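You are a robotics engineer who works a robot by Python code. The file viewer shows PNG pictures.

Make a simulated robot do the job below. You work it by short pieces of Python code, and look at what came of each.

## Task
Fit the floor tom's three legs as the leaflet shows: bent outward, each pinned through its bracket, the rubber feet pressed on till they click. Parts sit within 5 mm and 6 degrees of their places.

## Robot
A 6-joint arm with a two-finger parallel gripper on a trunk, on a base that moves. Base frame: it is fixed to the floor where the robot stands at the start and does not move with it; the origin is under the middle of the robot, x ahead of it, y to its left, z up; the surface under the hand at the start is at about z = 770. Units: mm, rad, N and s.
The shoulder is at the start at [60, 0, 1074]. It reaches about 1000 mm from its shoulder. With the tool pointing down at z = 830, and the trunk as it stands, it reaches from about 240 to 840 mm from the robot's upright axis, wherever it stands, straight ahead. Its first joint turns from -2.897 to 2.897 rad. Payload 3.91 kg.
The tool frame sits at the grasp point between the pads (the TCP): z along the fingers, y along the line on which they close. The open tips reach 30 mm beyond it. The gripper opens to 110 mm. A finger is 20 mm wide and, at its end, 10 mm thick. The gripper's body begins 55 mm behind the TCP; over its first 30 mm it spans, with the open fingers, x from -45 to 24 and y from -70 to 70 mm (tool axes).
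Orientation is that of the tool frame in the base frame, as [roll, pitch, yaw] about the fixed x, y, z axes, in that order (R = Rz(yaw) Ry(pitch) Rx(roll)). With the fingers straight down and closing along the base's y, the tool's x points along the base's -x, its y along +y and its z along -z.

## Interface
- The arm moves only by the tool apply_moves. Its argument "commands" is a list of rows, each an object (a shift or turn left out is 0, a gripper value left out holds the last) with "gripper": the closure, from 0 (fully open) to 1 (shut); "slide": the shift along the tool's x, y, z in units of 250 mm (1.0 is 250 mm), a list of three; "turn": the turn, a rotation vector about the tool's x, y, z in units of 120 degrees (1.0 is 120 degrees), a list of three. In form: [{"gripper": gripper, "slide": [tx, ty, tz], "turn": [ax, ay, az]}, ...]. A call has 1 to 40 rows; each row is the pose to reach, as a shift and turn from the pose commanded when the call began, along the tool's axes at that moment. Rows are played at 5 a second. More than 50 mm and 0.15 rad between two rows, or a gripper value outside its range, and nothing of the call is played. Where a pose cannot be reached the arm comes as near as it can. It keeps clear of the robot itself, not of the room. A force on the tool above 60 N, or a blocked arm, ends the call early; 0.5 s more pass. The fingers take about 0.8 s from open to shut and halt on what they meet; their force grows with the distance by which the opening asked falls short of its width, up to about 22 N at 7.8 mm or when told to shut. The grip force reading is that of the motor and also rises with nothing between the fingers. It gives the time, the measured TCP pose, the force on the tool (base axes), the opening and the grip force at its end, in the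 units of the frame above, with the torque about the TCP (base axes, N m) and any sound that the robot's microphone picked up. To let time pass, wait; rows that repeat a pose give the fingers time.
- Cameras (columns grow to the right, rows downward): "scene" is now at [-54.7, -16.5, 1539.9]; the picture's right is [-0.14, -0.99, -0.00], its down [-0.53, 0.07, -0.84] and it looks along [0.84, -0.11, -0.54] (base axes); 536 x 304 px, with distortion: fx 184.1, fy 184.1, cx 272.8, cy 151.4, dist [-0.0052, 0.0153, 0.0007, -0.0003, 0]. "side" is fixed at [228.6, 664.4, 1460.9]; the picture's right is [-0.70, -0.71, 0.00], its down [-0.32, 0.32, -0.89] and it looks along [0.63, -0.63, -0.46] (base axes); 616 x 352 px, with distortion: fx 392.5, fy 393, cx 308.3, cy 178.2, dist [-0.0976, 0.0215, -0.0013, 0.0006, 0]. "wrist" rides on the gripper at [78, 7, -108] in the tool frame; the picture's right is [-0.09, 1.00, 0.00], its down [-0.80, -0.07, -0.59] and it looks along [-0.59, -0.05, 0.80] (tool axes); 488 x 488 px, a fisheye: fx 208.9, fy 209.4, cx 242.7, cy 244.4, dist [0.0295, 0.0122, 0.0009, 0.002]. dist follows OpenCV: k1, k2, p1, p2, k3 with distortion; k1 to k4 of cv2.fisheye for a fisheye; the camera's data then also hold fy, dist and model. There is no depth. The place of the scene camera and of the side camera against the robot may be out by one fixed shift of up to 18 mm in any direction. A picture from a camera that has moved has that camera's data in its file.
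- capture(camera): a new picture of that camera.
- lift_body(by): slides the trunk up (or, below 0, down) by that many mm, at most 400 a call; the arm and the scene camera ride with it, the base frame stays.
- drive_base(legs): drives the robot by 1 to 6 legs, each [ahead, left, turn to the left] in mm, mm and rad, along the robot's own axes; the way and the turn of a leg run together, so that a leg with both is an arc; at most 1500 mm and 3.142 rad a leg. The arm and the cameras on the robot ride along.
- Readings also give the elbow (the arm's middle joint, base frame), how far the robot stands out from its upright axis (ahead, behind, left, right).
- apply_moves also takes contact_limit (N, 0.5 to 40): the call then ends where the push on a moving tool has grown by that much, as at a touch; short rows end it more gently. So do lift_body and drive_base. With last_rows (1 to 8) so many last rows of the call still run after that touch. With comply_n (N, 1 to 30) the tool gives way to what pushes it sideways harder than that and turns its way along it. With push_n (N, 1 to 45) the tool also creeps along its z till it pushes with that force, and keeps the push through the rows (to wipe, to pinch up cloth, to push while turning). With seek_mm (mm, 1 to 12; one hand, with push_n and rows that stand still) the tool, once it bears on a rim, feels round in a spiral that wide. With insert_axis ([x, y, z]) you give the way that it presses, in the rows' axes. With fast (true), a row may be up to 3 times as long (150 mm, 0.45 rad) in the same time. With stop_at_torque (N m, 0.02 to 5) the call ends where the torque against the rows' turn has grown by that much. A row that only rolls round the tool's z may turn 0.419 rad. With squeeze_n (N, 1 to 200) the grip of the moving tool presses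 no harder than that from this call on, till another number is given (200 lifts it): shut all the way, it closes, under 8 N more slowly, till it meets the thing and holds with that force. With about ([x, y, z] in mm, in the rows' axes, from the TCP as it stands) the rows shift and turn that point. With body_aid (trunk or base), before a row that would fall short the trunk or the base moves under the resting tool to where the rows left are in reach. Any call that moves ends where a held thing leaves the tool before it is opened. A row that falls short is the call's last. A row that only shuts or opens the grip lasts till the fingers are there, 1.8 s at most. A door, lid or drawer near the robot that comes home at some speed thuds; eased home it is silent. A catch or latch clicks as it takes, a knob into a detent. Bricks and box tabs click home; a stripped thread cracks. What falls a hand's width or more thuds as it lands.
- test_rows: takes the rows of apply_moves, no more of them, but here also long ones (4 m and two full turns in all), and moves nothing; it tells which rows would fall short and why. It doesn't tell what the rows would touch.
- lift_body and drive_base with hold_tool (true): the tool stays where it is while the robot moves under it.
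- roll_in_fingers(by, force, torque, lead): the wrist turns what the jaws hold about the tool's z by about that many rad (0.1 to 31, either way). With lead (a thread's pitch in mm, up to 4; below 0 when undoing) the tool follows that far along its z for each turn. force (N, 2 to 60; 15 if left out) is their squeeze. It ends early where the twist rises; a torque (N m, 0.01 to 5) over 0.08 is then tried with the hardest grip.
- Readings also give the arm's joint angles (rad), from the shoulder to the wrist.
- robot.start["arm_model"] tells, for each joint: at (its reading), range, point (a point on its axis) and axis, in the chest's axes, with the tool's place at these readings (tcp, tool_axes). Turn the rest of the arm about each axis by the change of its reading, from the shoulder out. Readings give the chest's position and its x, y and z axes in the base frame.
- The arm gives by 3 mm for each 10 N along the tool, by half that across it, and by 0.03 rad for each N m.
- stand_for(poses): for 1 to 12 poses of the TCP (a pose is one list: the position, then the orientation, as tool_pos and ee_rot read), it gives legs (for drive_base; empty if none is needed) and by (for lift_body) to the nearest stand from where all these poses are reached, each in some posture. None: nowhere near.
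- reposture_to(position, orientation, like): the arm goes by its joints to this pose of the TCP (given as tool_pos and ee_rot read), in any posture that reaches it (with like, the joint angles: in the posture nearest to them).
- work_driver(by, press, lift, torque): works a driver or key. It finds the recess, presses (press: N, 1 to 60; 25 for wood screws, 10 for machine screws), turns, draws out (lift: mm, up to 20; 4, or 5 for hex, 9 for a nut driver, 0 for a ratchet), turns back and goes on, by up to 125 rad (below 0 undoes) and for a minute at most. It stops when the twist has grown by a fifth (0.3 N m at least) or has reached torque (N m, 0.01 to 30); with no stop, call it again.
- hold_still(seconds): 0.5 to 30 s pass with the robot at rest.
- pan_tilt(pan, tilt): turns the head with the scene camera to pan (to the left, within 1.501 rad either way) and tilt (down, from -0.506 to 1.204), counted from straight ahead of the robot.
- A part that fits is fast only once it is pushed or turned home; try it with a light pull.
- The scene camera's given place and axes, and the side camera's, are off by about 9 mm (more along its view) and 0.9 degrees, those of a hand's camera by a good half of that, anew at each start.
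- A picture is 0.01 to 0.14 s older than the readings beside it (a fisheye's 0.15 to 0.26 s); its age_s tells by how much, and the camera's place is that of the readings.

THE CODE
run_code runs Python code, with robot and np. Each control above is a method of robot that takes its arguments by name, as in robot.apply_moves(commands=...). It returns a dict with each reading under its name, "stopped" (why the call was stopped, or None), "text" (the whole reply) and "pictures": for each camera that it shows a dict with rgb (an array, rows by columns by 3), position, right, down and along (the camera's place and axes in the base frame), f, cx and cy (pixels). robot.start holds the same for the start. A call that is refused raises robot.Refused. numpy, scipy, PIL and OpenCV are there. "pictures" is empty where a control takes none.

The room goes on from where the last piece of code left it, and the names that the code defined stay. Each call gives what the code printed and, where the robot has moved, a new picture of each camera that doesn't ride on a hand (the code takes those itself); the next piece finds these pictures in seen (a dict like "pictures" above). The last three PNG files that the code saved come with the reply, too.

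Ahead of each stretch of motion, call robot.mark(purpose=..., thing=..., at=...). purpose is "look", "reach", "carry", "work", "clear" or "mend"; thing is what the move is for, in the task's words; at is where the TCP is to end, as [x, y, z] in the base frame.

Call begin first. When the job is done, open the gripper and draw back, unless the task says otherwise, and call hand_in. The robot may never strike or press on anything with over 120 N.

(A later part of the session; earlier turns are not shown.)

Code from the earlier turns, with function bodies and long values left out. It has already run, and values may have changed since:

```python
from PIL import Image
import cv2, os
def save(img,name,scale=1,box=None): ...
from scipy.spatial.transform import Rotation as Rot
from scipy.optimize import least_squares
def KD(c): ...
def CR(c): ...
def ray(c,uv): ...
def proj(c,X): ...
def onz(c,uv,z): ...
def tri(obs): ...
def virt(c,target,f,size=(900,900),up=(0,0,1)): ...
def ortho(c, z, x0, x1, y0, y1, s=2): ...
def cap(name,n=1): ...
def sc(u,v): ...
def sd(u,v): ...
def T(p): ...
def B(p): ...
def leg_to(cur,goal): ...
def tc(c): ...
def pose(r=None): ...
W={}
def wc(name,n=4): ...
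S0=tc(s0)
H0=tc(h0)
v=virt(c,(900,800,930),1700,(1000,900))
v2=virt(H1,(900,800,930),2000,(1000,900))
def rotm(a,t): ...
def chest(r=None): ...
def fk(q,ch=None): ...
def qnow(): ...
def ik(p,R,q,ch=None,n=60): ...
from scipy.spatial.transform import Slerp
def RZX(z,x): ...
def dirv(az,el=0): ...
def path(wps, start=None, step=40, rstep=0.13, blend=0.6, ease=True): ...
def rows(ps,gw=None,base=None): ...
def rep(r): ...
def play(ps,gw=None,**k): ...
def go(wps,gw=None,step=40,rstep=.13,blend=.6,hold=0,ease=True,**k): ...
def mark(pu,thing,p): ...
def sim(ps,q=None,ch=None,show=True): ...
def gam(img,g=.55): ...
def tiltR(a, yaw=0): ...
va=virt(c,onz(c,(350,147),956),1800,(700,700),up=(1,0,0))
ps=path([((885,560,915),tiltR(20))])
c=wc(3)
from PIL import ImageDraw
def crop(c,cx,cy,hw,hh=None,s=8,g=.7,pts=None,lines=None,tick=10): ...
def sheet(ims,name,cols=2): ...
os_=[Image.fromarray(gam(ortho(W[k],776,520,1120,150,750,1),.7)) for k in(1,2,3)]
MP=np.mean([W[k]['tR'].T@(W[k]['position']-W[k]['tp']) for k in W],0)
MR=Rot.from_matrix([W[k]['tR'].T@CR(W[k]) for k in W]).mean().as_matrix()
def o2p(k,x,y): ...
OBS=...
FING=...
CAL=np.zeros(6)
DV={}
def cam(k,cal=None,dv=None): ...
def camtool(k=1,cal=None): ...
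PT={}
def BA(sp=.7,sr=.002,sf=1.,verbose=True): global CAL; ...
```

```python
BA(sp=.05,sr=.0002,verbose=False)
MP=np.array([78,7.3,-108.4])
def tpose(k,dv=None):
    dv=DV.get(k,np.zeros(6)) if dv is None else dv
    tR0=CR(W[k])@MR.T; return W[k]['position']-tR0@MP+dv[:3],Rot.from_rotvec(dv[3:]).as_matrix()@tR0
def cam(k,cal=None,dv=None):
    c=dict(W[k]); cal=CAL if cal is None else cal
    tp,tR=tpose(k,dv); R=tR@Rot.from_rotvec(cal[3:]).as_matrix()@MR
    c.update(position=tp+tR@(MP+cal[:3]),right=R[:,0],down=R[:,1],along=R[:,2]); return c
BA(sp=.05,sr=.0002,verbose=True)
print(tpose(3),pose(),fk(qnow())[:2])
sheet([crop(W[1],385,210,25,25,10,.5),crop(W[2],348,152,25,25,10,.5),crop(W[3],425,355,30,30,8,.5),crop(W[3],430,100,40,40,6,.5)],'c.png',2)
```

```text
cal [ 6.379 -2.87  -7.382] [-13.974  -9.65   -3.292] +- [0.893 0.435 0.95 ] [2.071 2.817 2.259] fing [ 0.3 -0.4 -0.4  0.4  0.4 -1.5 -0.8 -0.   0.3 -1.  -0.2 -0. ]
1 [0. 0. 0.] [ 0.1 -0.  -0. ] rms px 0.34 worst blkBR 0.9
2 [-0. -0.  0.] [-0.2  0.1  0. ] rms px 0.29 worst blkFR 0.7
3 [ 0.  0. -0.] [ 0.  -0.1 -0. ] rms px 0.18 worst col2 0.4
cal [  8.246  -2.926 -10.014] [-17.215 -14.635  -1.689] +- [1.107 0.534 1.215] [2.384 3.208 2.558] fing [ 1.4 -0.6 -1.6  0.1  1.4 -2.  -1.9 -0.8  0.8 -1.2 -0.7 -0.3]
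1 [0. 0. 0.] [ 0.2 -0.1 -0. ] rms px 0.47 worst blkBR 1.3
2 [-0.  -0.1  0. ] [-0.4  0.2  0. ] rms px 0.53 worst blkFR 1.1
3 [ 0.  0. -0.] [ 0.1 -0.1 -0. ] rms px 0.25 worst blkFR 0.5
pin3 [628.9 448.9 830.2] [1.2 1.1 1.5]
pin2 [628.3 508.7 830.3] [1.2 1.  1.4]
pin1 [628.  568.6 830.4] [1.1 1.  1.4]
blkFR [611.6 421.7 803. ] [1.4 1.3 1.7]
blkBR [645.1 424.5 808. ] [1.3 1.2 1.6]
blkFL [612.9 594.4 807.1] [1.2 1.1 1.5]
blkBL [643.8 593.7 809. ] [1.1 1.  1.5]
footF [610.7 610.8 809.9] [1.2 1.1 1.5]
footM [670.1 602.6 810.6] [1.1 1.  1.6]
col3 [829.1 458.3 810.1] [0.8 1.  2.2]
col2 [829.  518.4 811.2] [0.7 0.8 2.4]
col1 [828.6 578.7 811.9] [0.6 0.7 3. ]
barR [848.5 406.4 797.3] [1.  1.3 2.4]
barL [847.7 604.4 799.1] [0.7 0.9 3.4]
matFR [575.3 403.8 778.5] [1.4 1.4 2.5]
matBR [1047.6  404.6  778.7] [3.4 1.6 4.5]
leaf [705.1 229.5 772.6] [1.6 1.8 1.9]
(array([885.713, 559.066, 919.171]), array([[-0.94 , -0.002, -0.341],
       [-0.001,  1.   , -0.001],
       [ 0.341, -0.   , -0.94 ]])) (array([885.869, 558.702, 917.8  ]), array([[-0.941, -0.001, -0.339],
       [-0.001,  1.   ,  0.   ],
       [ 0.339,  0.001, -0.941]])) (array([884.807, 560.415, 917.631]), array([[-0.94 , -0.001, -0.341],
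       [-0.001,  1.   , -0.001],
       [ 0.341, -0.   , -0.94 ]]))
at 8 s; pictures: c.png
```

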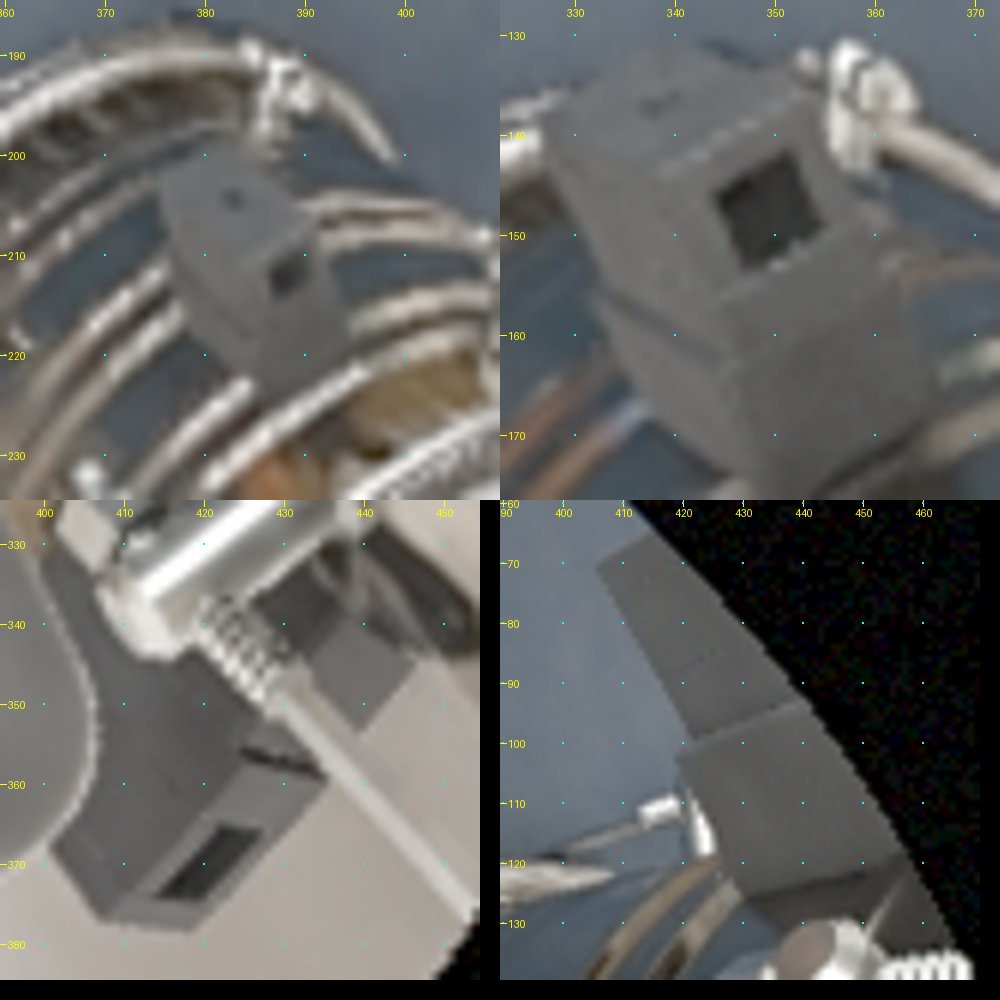

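```python
WT=1.0
def tpose(k,dv=None):
    dv=DV.get(k,np.zeros(6)) if dv is None else dv
    if W[k].get('_wt')!=WT:
        tR0=CR(W[k])@MR.T; p0=W[k]['position']-tR0@MP
        W[k]['_p']=p0*(1-WT)+WT*W[k]['tp']; W[k]['_R']=Rot.from_rotvec(WT*Rot.from_matrix(W[k]['tR']@tR0.T).as_rotvec()).as_matrix()@tR0; W[k]['_wt']=WT
    return W[k]['_p']+dv[:3],Rot.from_rotvec(dv[3:]).as_matrix()@W[k]['_R']
OBS['sockA']={1:(388,212.1),2:(349.5,147.6)}
OBS['holeA']={1:(383,204.4),2:(338.6,136.6)}
OBS['Abot']={1:(375,201.6),2:(326.5,141),3:(405,70.6)}
del OBS['blkFR'][3]; del OBS['blkBR'][1]
for WT in (1.0,.5):
    BA(sp=.05,sr=.0002,verbose=['col','sock','mat','leaf'])
WT=.6
BA(sp=.6,sr=.0015)
c=cam(3); zs=PT['sockA'][2]
print('sockC',onz(c,[(414,374.3),(419.6,374.6),(427.6,365.6),(422,365.2)],zs))
print('sockA',onz(cam(2),[(344,146),(351.6,141.4),(355,149),(347.3,153.8)],zs))
print(robot.capture(camera='wrist').keys())
```

```text
cal [ 5.842 -2.832 -7.376] [-18.428  -6.914   2.935] +- [0.863 0.418 0.925] [2.029 2.613 2.126] fing [ 0.2  0.3 -0.3  0.1  0.4 -0.7 -0.5 -0.2  0.3 -0.5 -0.2  0. ]
1 [0. 0. 0.] [ 0.1 -0.  -0. ] rms px 0.29 worst pin3 0.8
2 [-0. -0. -0.] [-0.1  0.1 -0. ] rms px 0.43 worst Abot 2.4
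3 [ 0.  0. -0.] [ 0. -0.  0.] rms px 0.18 worst col2 0.4
col3 [828.1 457.3 803.6] [0.7 0.9 2. ]
col2 [828.3 517.8 804.4] [0.7 0.7 2.2]
col1 [828.3 578.5 804.1] [0.6 0.6 2.8]
matFR [572.8 404.5 778. ] [1.2 1.3 2.4]
matBR [1045.   402.8  772.7] [3.3 1.5 4.2]
leaf [702.1 228.6 767.6] [1.3 1.5 1.6]
sockA [754.7 719.4 957.4] [1.1 2.  3.6]
cal [ 6.764 -2.882 -8.525] [-18.455  -9.492   1.963] +- [0.938 0.452 1.014] [2.138 2.745 2.224] fing [ 0.7  0.1 -0.9  0.1  0.8 -1.1 -1.1 -0.5  0.5 -0.7 -0.4 -0.1]
1 [0. 0. 0.] [ 0.1 -0.1 -0. ] rms px 0.34 worst pin3 1.1
2 [-0. -0.  0.] [-0.2  0.1  0. ] rms px 0.52 worst Abot 2.7
3 [ 0.  0. -0.] [ 0.1 -0.1 -0. ] rms px 0.2 worst col2 0.4
col3 [828.3 457.8 806.3] [0.8 0.9 2. ]
col2 [828.5 518.1 807.2] [0.7 0.7 2.2]
col1 [828.3 578.7 807.3] [0.6 0.6 2.8]
matFR [573.5 404.5 778. ] [1.3 1.3 2.4]
matBR [1046.1  403.4  774.6] [3.3 1.5 4.3]
leaf [702.9 229.2 769.8] [1.4 1.6 1.7]
sockA [755.  719.9 958.4] [1.2 2.  3.6]
cal [ 5.288 -2.66  -6.276] [-16.694  -6.637   2.053] +- [0.927 0.628 1.028] [3.759 3.633 3.698] fing [-0.3  0.3  0.2  0.3 -0.  -0.5 -0.1  0.   0.  -0.5 -0.   0.1]
1 [0.2 0.3 0.3] [ 1.5 -0.7 -0.6] rms px 0.27 worst Abot 0.7
2 [-0.7 -0.4 -0.2] [-1.1  0.1 -0.2] rms px 0.36 worst Abot 2.0
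3 [ 0.4  0.1 -0.1] [0.4 0.3 0.8] rms px 0.16 worst pin3 0.4
pin3 [627.4 448.3 825.5] [1.3 1.5 1.7]
pin2 [627.2 508.5 825.8] [1.2 1.4 1.7]
pin1 [627.1 568.6 825.8] [1.2 1.3 1.7]
blkFR [610.5 420.8 795.3] [1.4 1.6 2.6]
blkBR [643.6 424.3 803.6] [1.6 1.7 2.2]
blkFL [612.  594.5 802.7] [1.3 1.5 1.8]
blkBL [642.9 593.9 804.1] [1.2 1.4 1.8]
footF [609.8 611.  805.5] [1.3 1.5 1.8]
footM [669.4 602.7 805.4] [1.2 1.3 1.9]
col3 [828.5 457.1 803.1] [1.1 1.2 2.3]
col2 [828.7 517.6 804.1] [1.  1.  2.5]
col1 [828.4 578.2 803.4] [1.  0.9 3.1]
barR [847.8 405.1 790.5] [1.3 1.4 2.3]
barL [847.7 604.2 790.7] [1.  1.1 3.5]
matFR [573.7 404.4 779. ] [1.5 1.8 2.7]
matBR [1043.6  403.1  774.3] [3.7 1.8 4.5]
leaf [703.  228.6 767.8] [1.9 2.  2.2]
sockA [754.4 717.5 958.5] [1.4 2.3 4. ]
holeA [744.3 712.  936.8] [1.2 2.  3.7]
Abot [752.2 705.4 909. ] [1.2 1.3 1.8]
sockC [[1017.798  710.594  958.536]
 [1022.536  720.256  958.536]
 [1011.475  725.711  958.536]
 [1006.802  715.824  958.536]]
sockA [[752.483 709.934 958.536]
 [746.362 719.94  958.536]
 [755.761 725.731 958.536]
 [762.228 715.428 958.536]]
dict_keys(['stopped', 'text', 'taken', 'pictures'])
at 8 s; pictures: none, as the robot has not moved
```

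```python
del OBS['Abot'][2]; del OBS['blkFR']
WT=.75; BA(sp=.6,sr=.0015,verbose=['col','sock','hole','Abot'])
def oview(c,z,u0,u1,v0,v1,s=4,g=.7,tick=20,lines=None):
    im=Image.fromarray(gam(ortho(c,z,u0,u1,v0,v1,s),g)); d=ImageDraw.Draw(im)
    for u in range(-(-int(u0)//tick)*tick,int(u1),tick):
        Y=(u1-u)*s; d.text((2,Y-5),str(u),fill='yellow')
        for v_ in range(-(-int(v0)//tick)*tick,int(v1),tick):
            X=(v1-v_)*s; d.rectangle([X-.5,Y-.5,X+.5,Y+.5],fill='cyan')
    for v_ in range(-(-int(v0)//tick)*tick,int(v1),tick): d.text(((v1-v_)*s-8,2),str(v_),fill='yellow')
    for l in lines or []: d.line([((v1-p[1])*s,(u1-p[0])*s) for p in l],fill='red')
    return im
sheet([oview(cam(3),801,770,1030,490,610,4),oview(cam(2),801,770,1030,490,640,4)],'a.png')
sheet([oview(cam(1),1020,720,1060,630,970,2),oview(cam(2),1020,720,1060,630,970,2)],'b.png')
print('corner rays')
A=[];b=[]
for cc,uv in[(cam(1),proj(W[1],W[1]['position']+ray(v,(588,100))[0]*500)[0]),(cam(2),(430,335)),(v2,(258,100)),(S0,(48.5,90))]:
    d=ray(cc,uv)[0]; print(cc['position']+d*(1185-cc['position'][0])/d[0])
print('table L',onz(cam(2),[(432,86),(423,150)],770),onz(cam(1),[(443,105),(422,205)],770),'mat L',onz(cam(2),[(426,78),(415,150)],776),'wall',onz(cam(1),[(346.5,50),(346.5,82)],0))
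sheet([crop(W[1],390,110,60,70,5),crop(W[2],425,325,60,70,5)],'c.png')
```

```text
cal [ 5.367 -2.504 -5.914] [-14.62   -8.099   0.147] +- [0.932 0.619 1.028] [3.704 3.635 3.646] fing [-0.4  0.1  0.3  0.4 -0.2 -0.7  0.   0.2 -0.  -0.6  0.   0.2]
1 [0.1 0.4 0.2] [ 1.2 -0.7 -0.1] rms px 0.23 worst pin3 0.6
2 [-0.3 -0.3 -0. ] [-0.6  0.5 -0.6] rms px 0.14 worst barR 0.3
3 [ 0.2 -0.1 -0.2] [ 0.2 -0.2  1.1] rms px 0.13 worst pin3 0.4
col3 [829.  456.9 803.1] [1.1 1.2 2.3]
col2 [829.  517.3 804.2] [1.  1.  2.5]
col1 [828.6 577.8 804.4] [0.9 0.9 3.1]
sockA [755.  718.6 956. ] [1.3 2.2 3.9]
holeA [744.8 712.7 934.4] [1.2 1.9 3.7]
Abot [750.6 706.  906.5] [1.2 1.5 1.8]
corner rays
[1185.    1054.11   937.054]
[1185.    1055.011 1036.676]
[1185.    1047.939  960.396]
[1185.    1053.776 1193.742]
table L [[ 624.725 1034.178  770.   ]
 [ 782.088 1037.499  770.   ]] [[ 461.993 1037.372  770.   ]
 [ 838.391 1053.149  770.   ]] mat L [[ 611.896 1006.255  776.   ]
 [ 783.611 1003.272  776.   ]] wall [[ 151.128 1048.986    0.   ]
 [ 356.761 1047.512    0.   ]]
at 8 s; pictures: a.png, b.png, c.png
```

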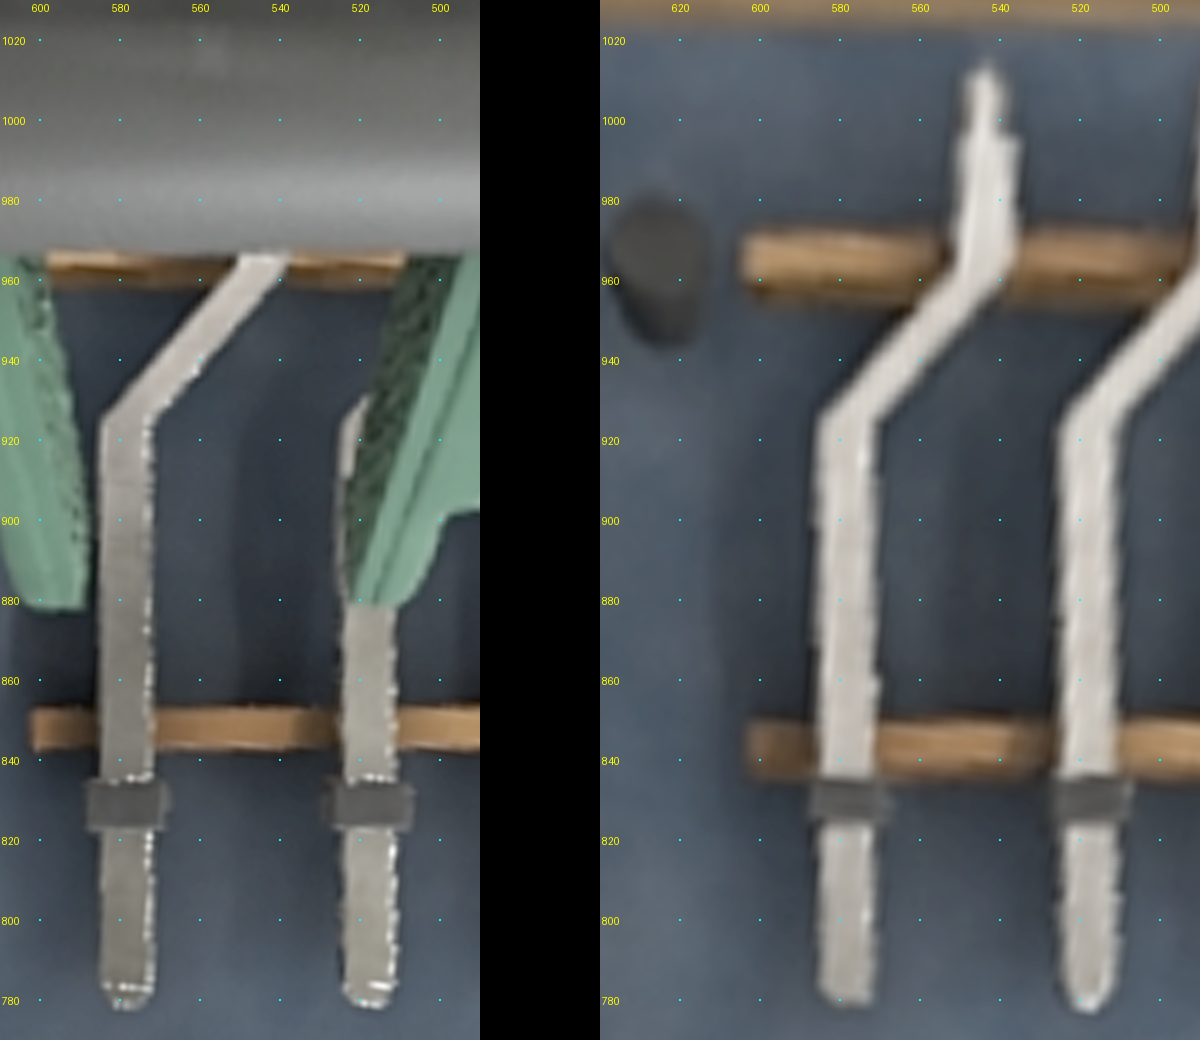

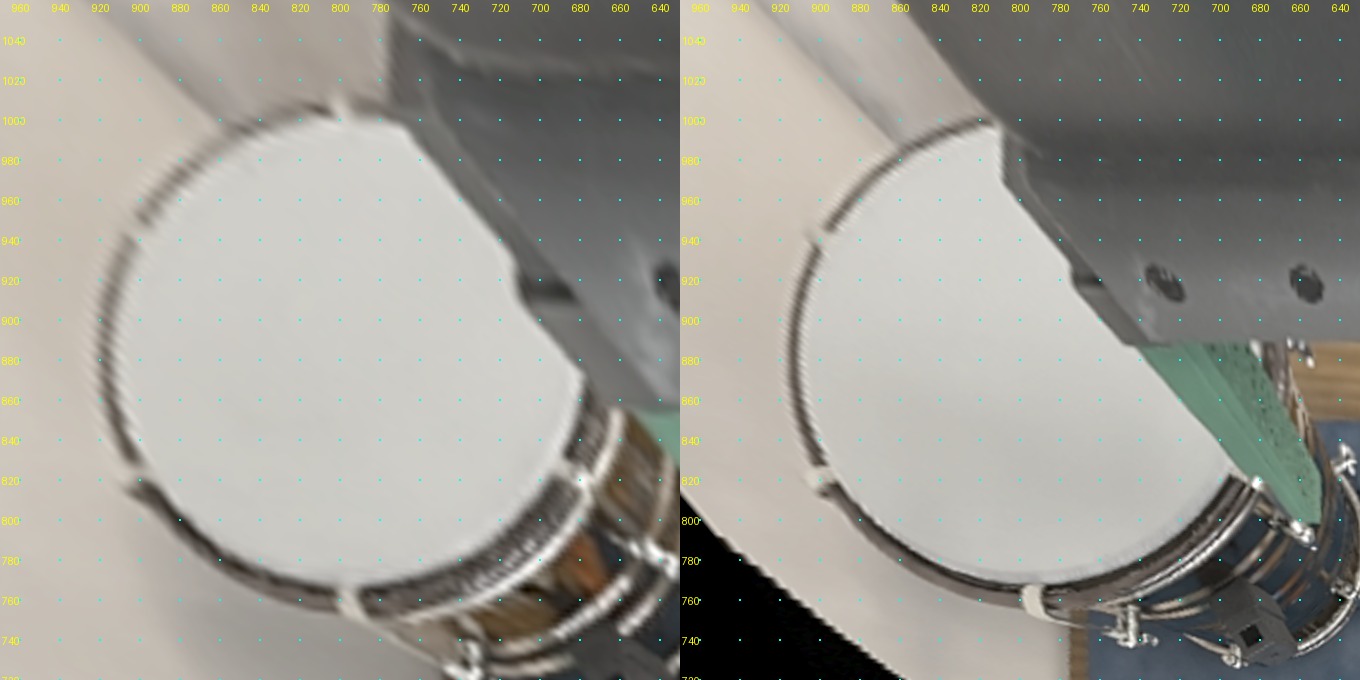

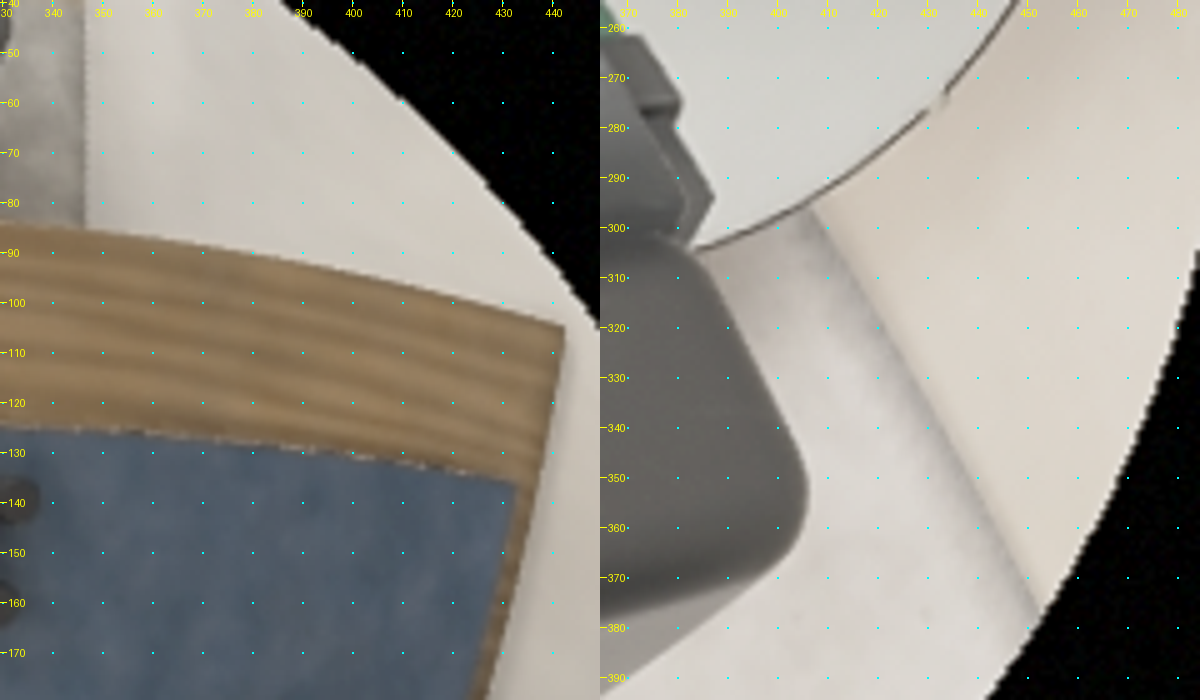

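```python
Rg=tiltR(20); G=np.array([905,578.2,795.5]); pg=G-18*Rg[:,2]
DC=np.array([883,795,0.]); RS=149.5; ZS=956.
def legR(phi,tilt=20): return RZX(dirv(phi+90,-tilt),[0,0,-1])
def legTCP(sock,phi,h): # h: collar's lower face above the bracket top
    R=legR(phi); return np.array([sock[0],sock[1],ZS+81+h])-18*R[:,2],R
sA=PT['sockA']
q,e=ik(pg,Rg,qnow()); print(q,e)
ps=path([(pg+[-10,-10,110],Rg),((760,600,1090),Slerp([0,1],Rot.from_matrix([Rg,legR(211)]))(.55).as_matrix()),legTCP(sA,211,85)],start=(pg,Rg)); print(len(ps)); o=sim(ps,q)
print(fk(o[-1,:6])[2])
mark('reach','leg',pg)
r=go([((906,578,865),Rg),(pg,Rg)],step=28)
c=wc(4); save(c['rgb'],'w.png',2)
```

```text
[-0.087  1.529  0.277  0.029  1.682  0.08 ] 1.3029827897546503e-05
19
[[-0.09  1.5   0.3   0.03  1.69  0.08  0.  ]
 [-0.08  1.37  0.38  0.02  1.73  0.08  0.  ]
 [-0.1   1.15  0.69 -0.03  1.53  0.19  0.  ]
 [-0.15  0.93  1.02 -0.14  1.25  0.41  0.  ]
 [-0.22  0.76  1.28 -0.33  1.05  0.71  0.  ]
 [-0.3   0.61  1.49 -0.58  0.95  1.09  0.  ]
 [-0.41  0.57  1.6  -0.85  0.97  1.52  0.  ]
 [-0.52  0.61  1.62 -1.06  1.1   1.89  0.  ]
 [-0.63  0.69  1.58 -1.18  1.31  2.15  0.  ]
 [-0.68  0.75  1.53 -1.22  1.45  2.27  0.  ]] [-0.68  0.75  1.53 -1.22  1.45  2.27  0.  ] max e 0.0001 max dq [0.06 0.12 0.19 0.14 0.15 0.22]
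[[ 212.727  580.081  892.769]
 [ 213.026  580.2   1072.769]
 [ 412.736  739.522 1422.24 ]
 [ 456.169  774.331 1309.649]
 [ 646.978  898.167 1198.177]
 [ 680.901  841.784 1174.296]]
stopped None | p [911.3 574.5 814.3] z [-0.342  0.001 -0.94 ] x [-0.94   0.001  0.342] | F [0.4 1.2 6.2] M [-0.03 -0.05  0.01] | grip 41.8 0.3 | q [-0.087  1.525  0.283  0.028  1.679  0.08 ]
  > joints allow a turn about the tool's z of: [2.793, -2.967]
  > the forearm leant on something, up to 10 N
at 10 s; pictures: scene, side, w.png
```

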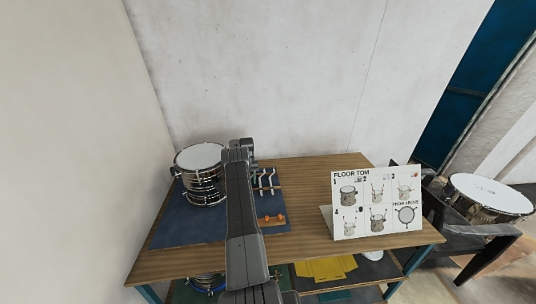

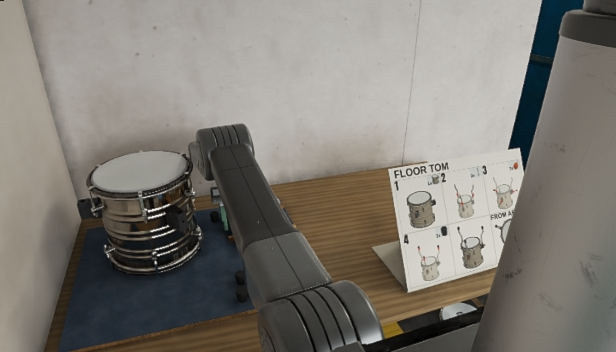

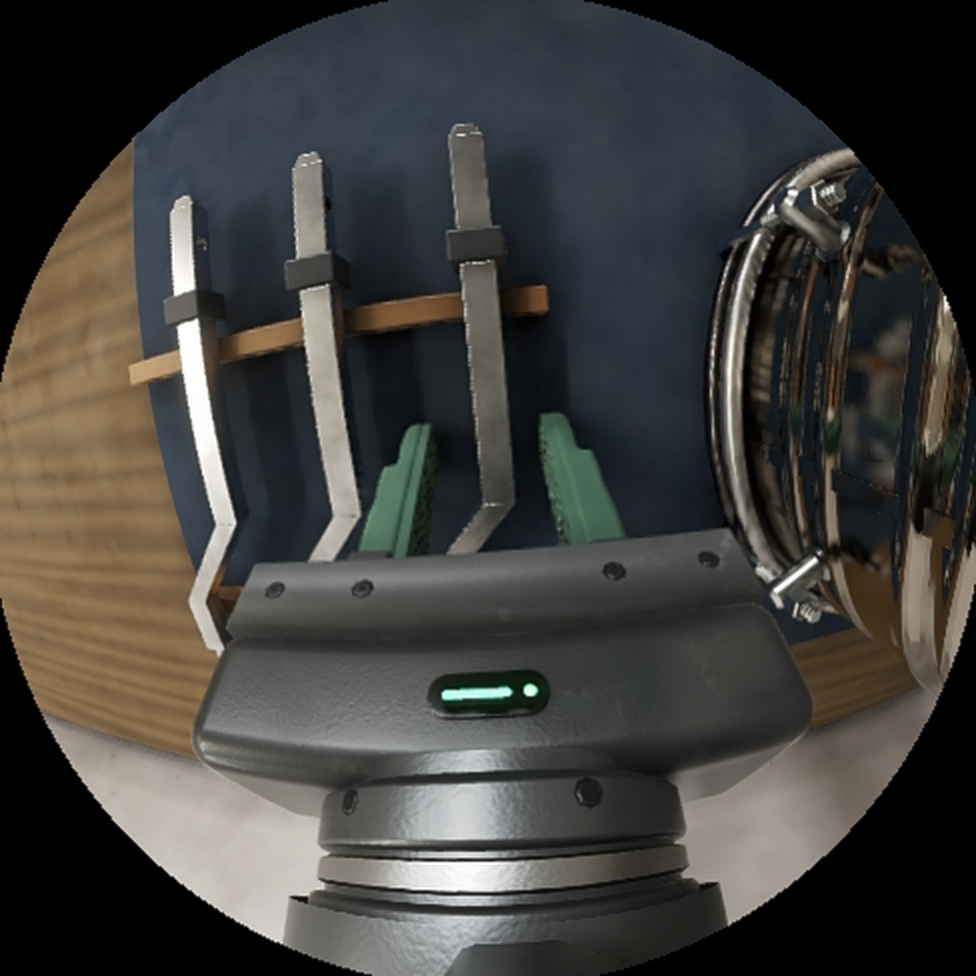

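```python
S4=tc(cap('side',4)); H4=tc(cap('scene',4))
f=fk(qnow()); print(f[2],f[3])
sheet([crop(S0,160,205,90,80,4),crop(S4,160,205,90,80,4,pts=proj(S4,f[2]))],'a.png')
sheet([crop(S0,548,60,60,60,6),crop(H0,315,95,40,60,6),crop(H4,225,160,45,40,8),crop(S4,215,160,45,40,8)],'b.png')
a=cv2.cvtColor(S0['rgb'],cv2.COLOR_RGB2GRAY).astype(np.float32); b=cv2.cvtColor(S4['rgb'],cv2.COLOR_RGB2GRAY).astype(np.float32)
def shift(a,b,box):
    x0,y0,x1,y1=box; M=np.eye(2,3,dtype=np.float32)
    cc,M=cv2.findTransformECC(a[y0:y1,x0:x1],b[y0:y1,x0:x1],M,cv2.MOTION_TRANSLATION,(3,100,1e-5),None,1); return M[:,2],round(cc,3)
print(shift(a,b,(80,150,170,215)),shift(a,b,(100,240,195,280)),shift(a,b,(380,170,520,280)))
```

```text
[[ 213.43   578.528  892.77 ]
 [ 213.718  578.479 1072.77 ]
 [ 639.667  613.197 1141.673]
 [ 739.458  621.392 1065.842]
 [ 981.383  575.85  1006.086]
 [ 957.494  575.81   940.289]] [[-0.002  0.    -1.   ]
 [-0.081  0.997  0.001]
 [-0.081  0.997  0.001]
 [ 0.968  0.079 -0.237]
 [-0.075  0.997  0.028]
 [-0.341  0.    -0.94 ]]
(array([-0.023, -0.006], dtype=float32), 0.985) (array([ 0.015, -0.013], dtype=float32), 0.982) (array([-0.084, -0.02 ], dtype=float32), 0.873)
at 10 s; pictures: a.png, b.png
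```

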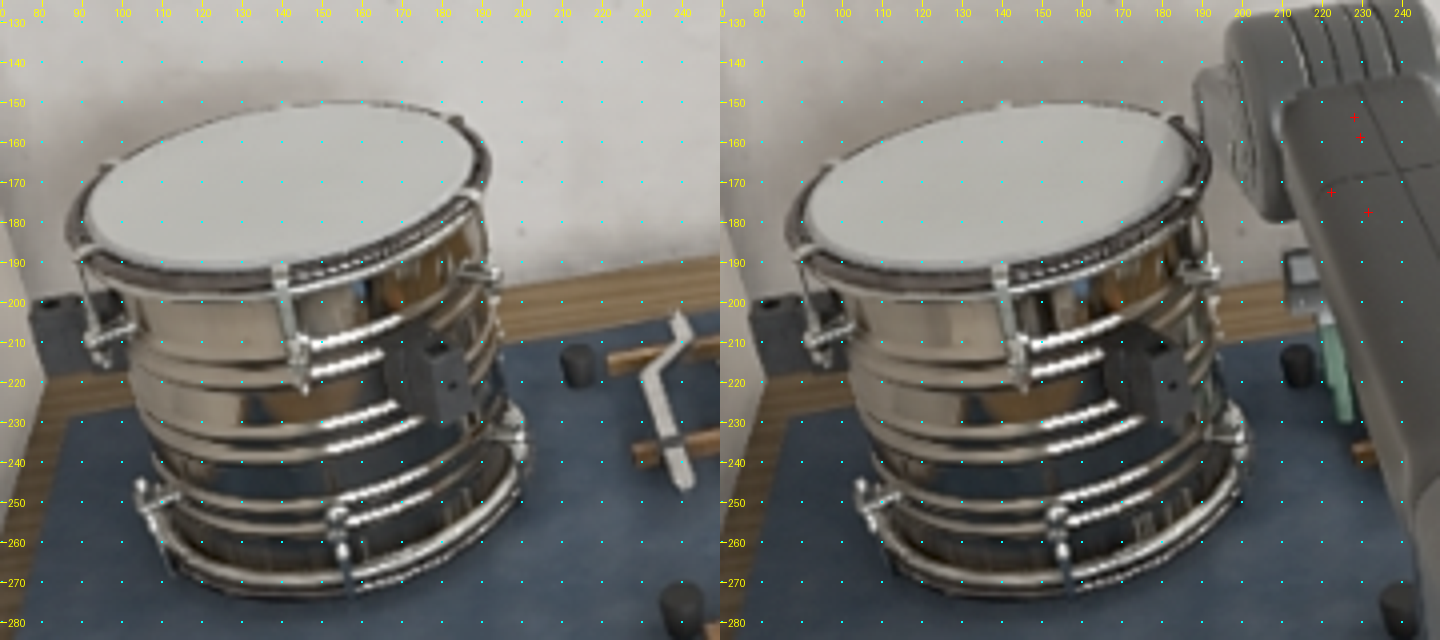

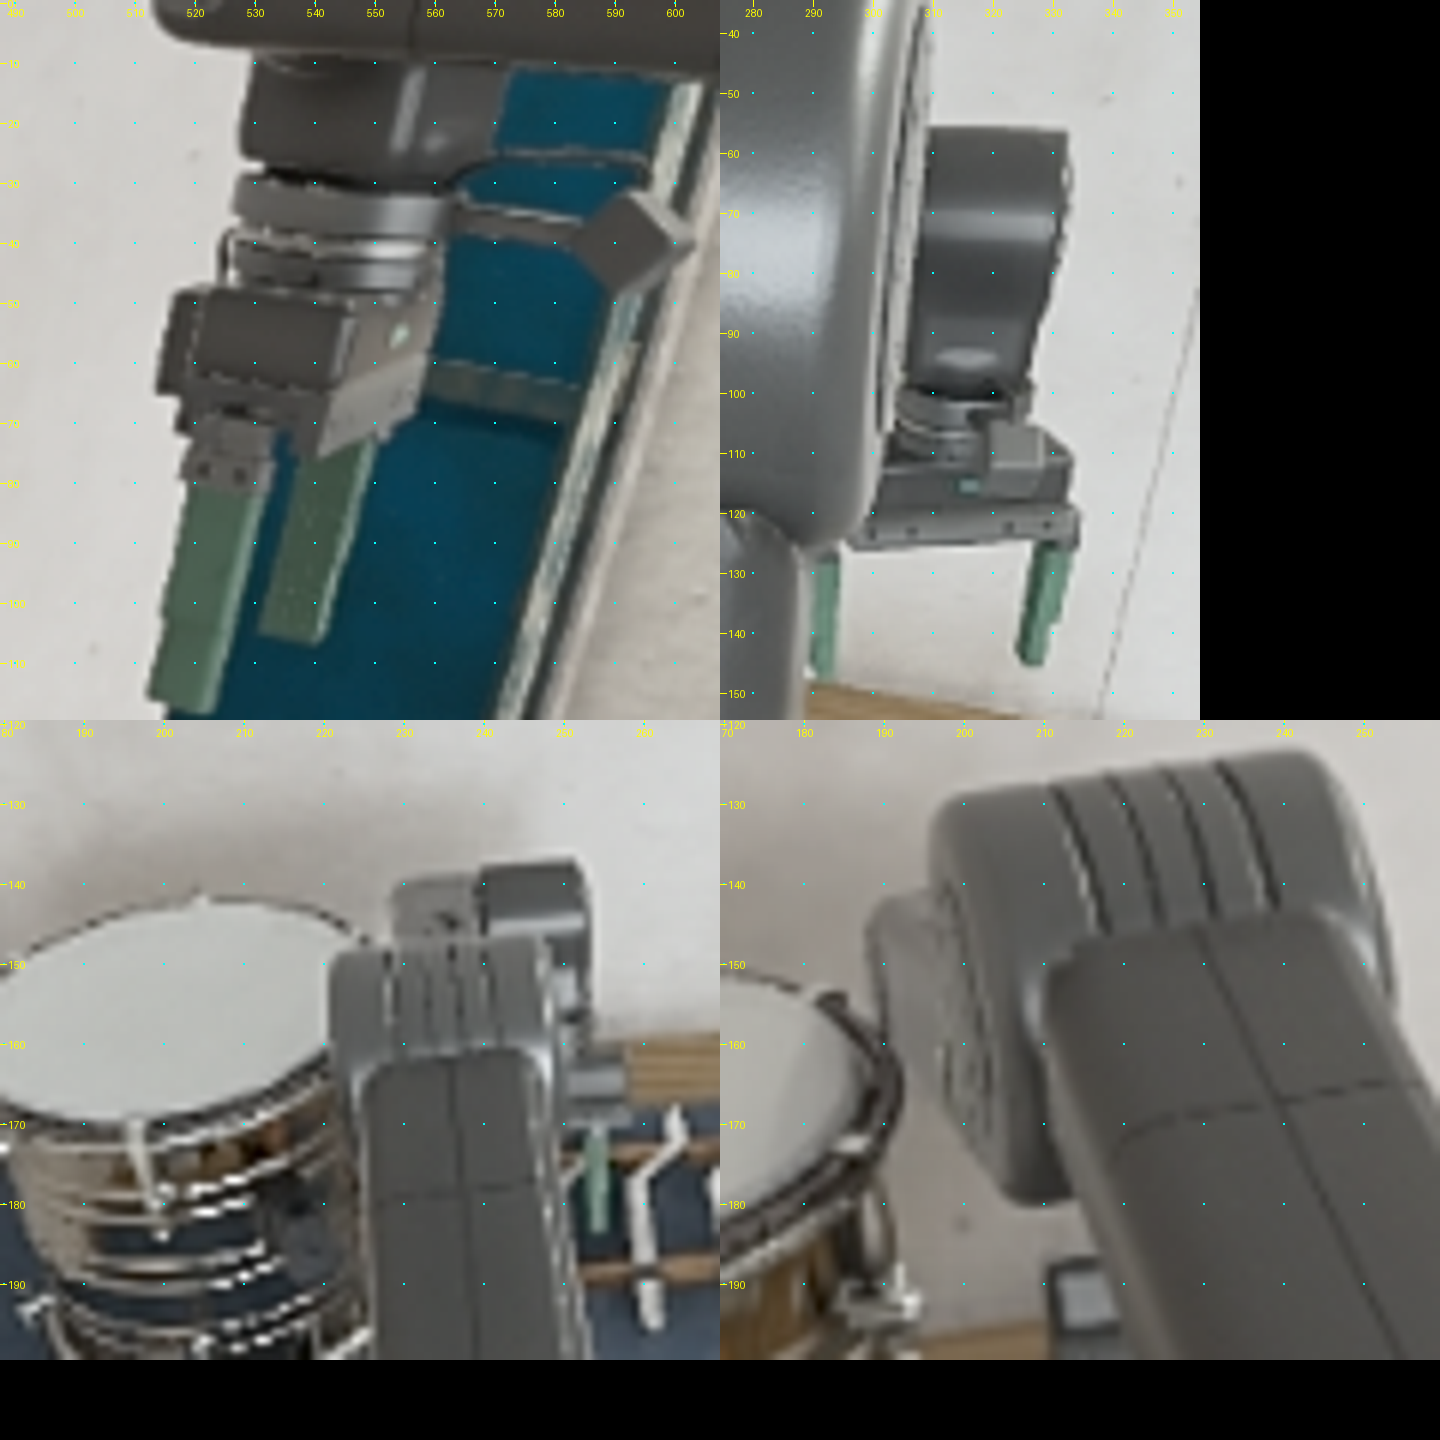

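```python
sheet([crop(W[4],110,145,60,60,6),crop(W[4],222,115,60,60,6),crop(W[4],140,260,50,30,6),crop(W[4],245,250,40,30,6)],'a.png')
sheet([crop(W[3],215,245,60,30,6),crop(W[4],160,125,50,60,6)],'b.png')
```

```text
at 10 s; pictures: a.png, b.png
```

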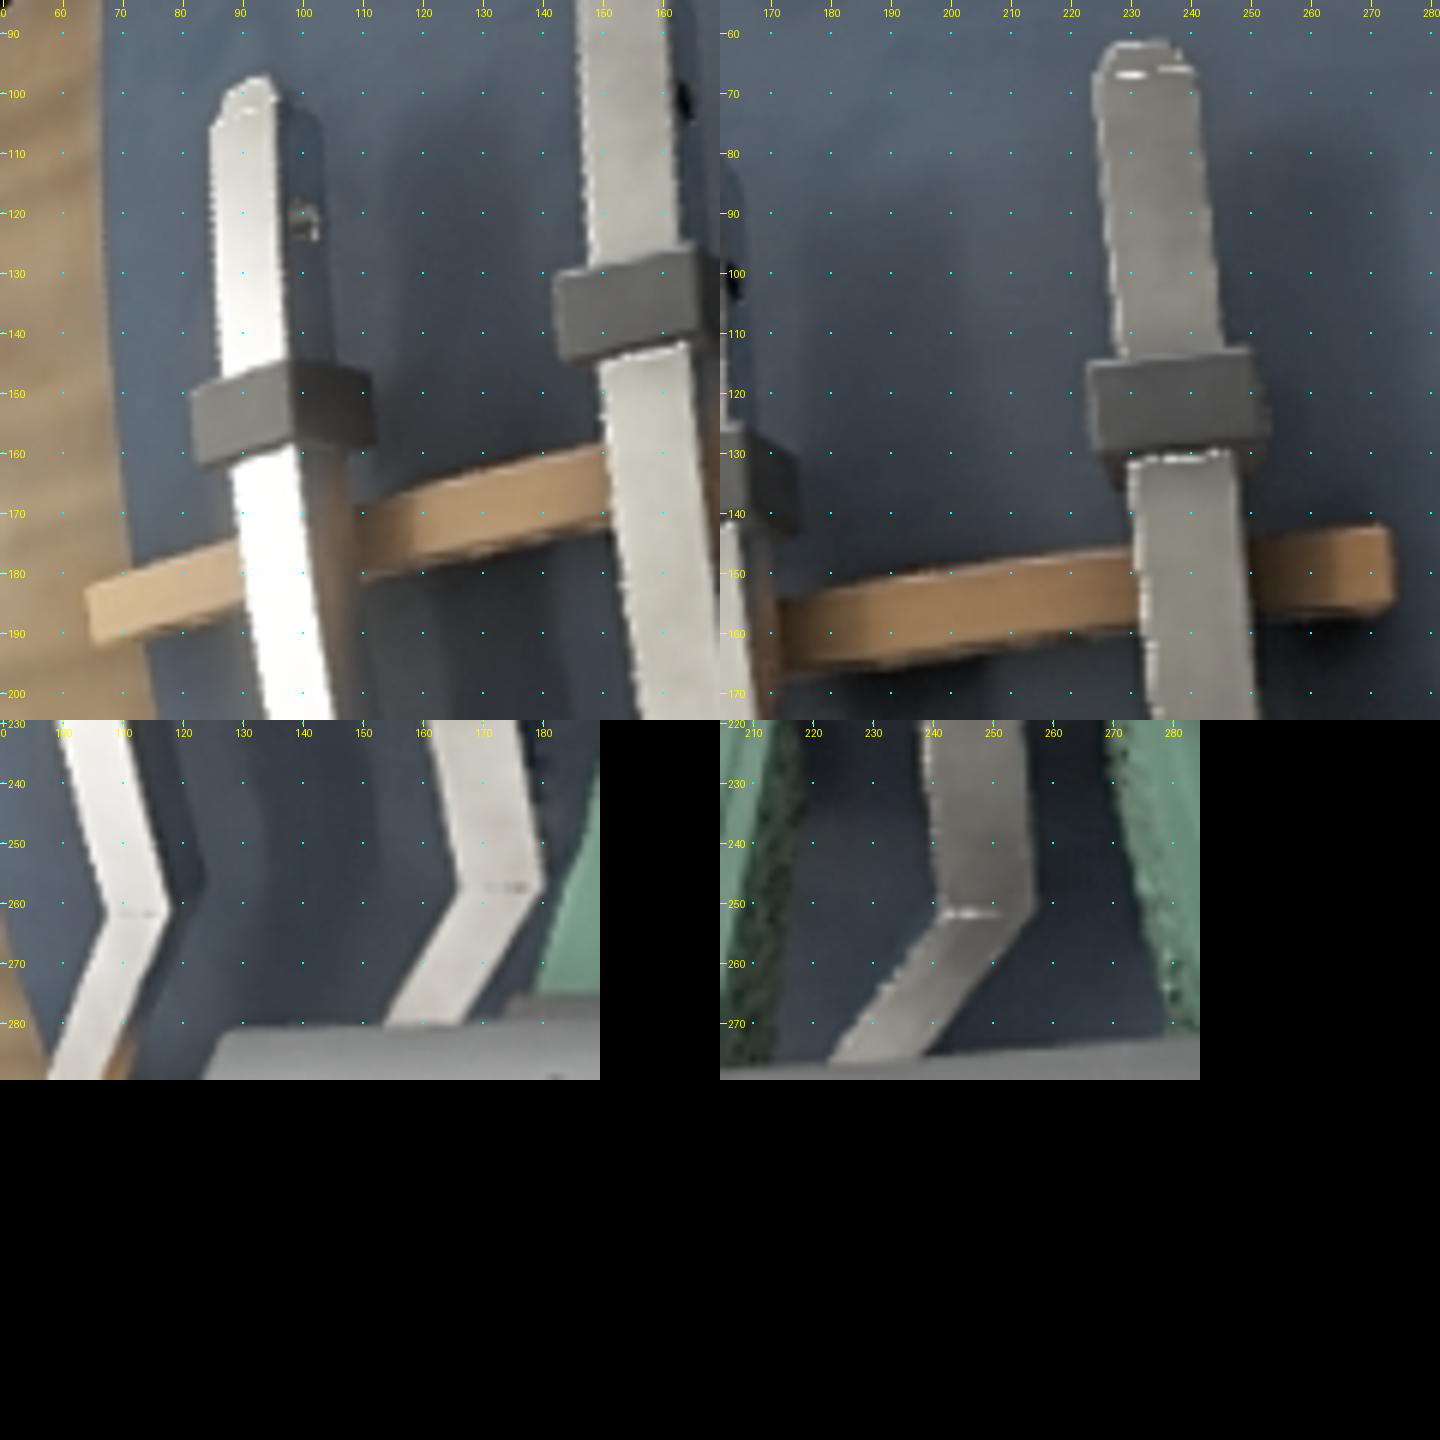

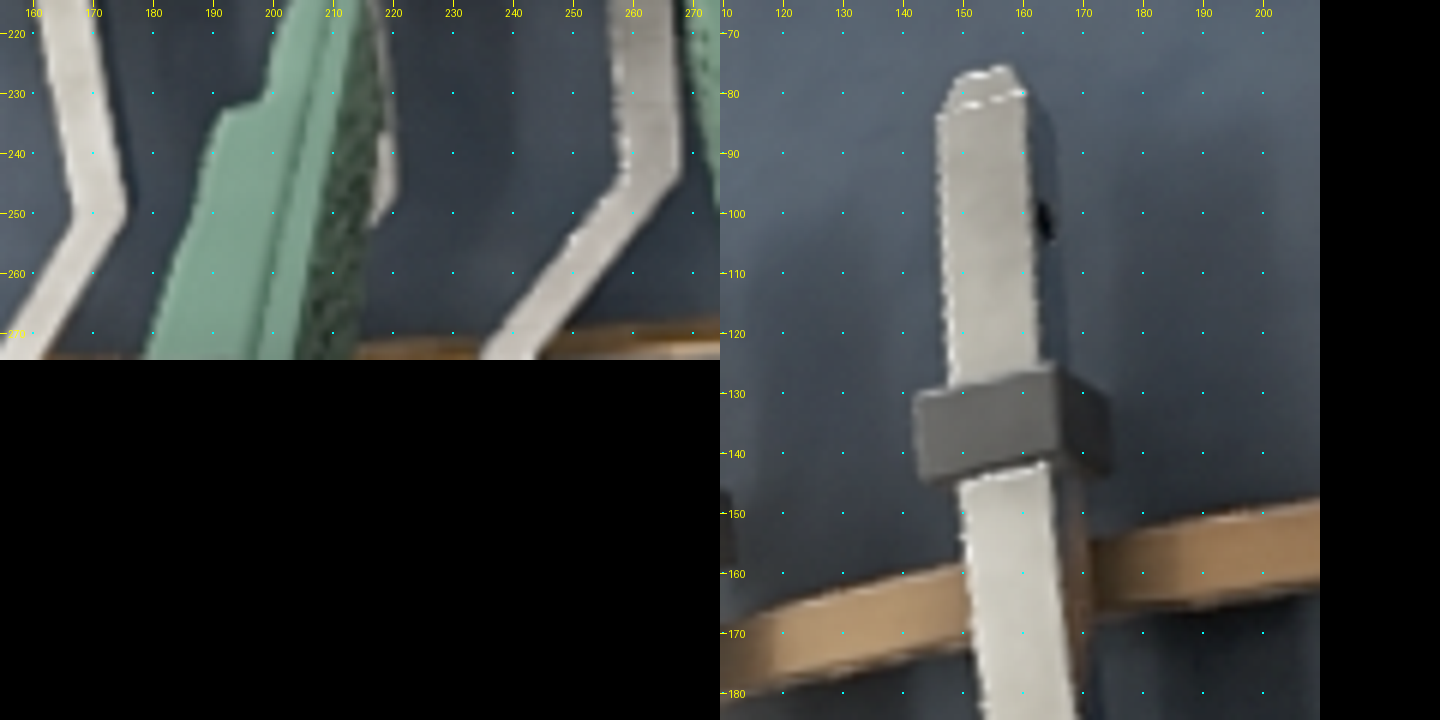

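```python
OBS['col3'][4]=(90.1,153.6);OBS['col2'][4]=(154,135.2);OBS['col1'][4]=(237,121.4)
OBS['barR'][4]=(64.2,187.6);OBS['barL'][4]=(273.5,148.2)
OBS['bend3']={2:(194.2,219.6),3:(175.6,249.5),4:(118.2,261)}
OBS['bend2']={2:(221,216.3),3:(221.2,246),4:(180.4,257)}
OBS['bend1']={2:(248.5,214.3),3:(268.3,243.6),4:(257.3,251)}
OBS['ch1']={3:(254,129),4:(232.2,66.7)}
OBS['ch2']={3:(203,134.7),4:(153,81.6)}
BA(sp=.6,sr=.0015)
print(tpose(4))
sheet([oview(cam(4),PT['bend1'][2],770,960,440,610,5)],'a.png')
```

```text
cal [ 5.293 -2.089 -6.001] [-12.324  -7.448   0.867] +- [0.864 0.532 1.008] [3.14  2.777 3.579] fing [-0.4  0.1  0.3  0.5 -0.1 -0.7  0.   0.3 -0.  -0.6 -0.   0.2]
1 [0.1 0.4 0.4] [ 1.4 -0.7 -0. ] rms px 0.24 worst pin3 0.6
2 [-0.3 -0.4 -0.1] [-0.6  0.6 -0.6] rms px 0.17 worst bend2 0.5
3 [ 0.3 -0.4 -0.6] [-0.1 -0.3  1. ] rms px 0.19 worst bend1 0.7
4 [-0.   0.4  0.3] [ 0.1  0.  -0.1] rms px 0.15 worst bend1 0.4
pin3 [627.6 446.7 824.4] [1.1 1.3 1.6]
pin2 [627.3 507.  824.5] [1.  1.2 1.6]
pin1 [627.1 567.3 824.3] [1.  1.2 1.6]
blkBR [643.9 422.6 802.5] [1.4 1.6 2.1]
blkFL [611.9 593.  801. ] [1.1 1.3 1.7]
blkBL [642.9 592.5 802.6] [1.  1.2 1.7]
footF [609.7 609.5 803.8] [1.1 1.3 1.7]
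footM [669.4 601.3 804. ] [1.  1.1 1.7]
col3 [829.1 456.  803. ] [0.8 1.  1.6]
col2 [829.  516.7 803.2] [0.7 0.8 1.7]
col1 [828.7 577.4 803. ] [0.7 0.7 2. ]
barR [848.6 403.5 789. ] [1.  1.1 1.7]
barL [847.9 602.8 790.6] [0.7 0.8 2.3]
matFR [573.9 402.6 778.5] [1.3 1.7 2.6]
matBR [1044.3  402.   774.4] [3.5 1.7 4.3]
leaf [703.8 226.4 767.6] [1.6 1.8 2. ]
sockA [755.2 718.7 954.8] [1.3 2.2 3.9]
holeA [744.9 712.8 933.2] [1.2 1.9 3.6]
Abot [750.6 705.7 905.8] [1.1 1.3 1.7]
bend3 [923.7 463.1 800.2] [1.1 1.3 2.3]
bend2 [922.4 525.1 804.1] [1.1 1.  2.9]
bend1 [923.7 584.3 801.2] [1.9 0.7 5.1]
ch1 [783.  577.8 799.6] [1.2 0.8 2.4]
ch2 [783.3 516.8 799.7] [1.1 1.  2.2]
(array([911.655, 575.087, 814.346]), array([[-0.94 ,  0.001, -0.342],
       [ 0.   ,  1.   ,  0.001],
       [ 0.342,  0.001, -0.94 ]]))
at 10 s; pictures: a.png
```

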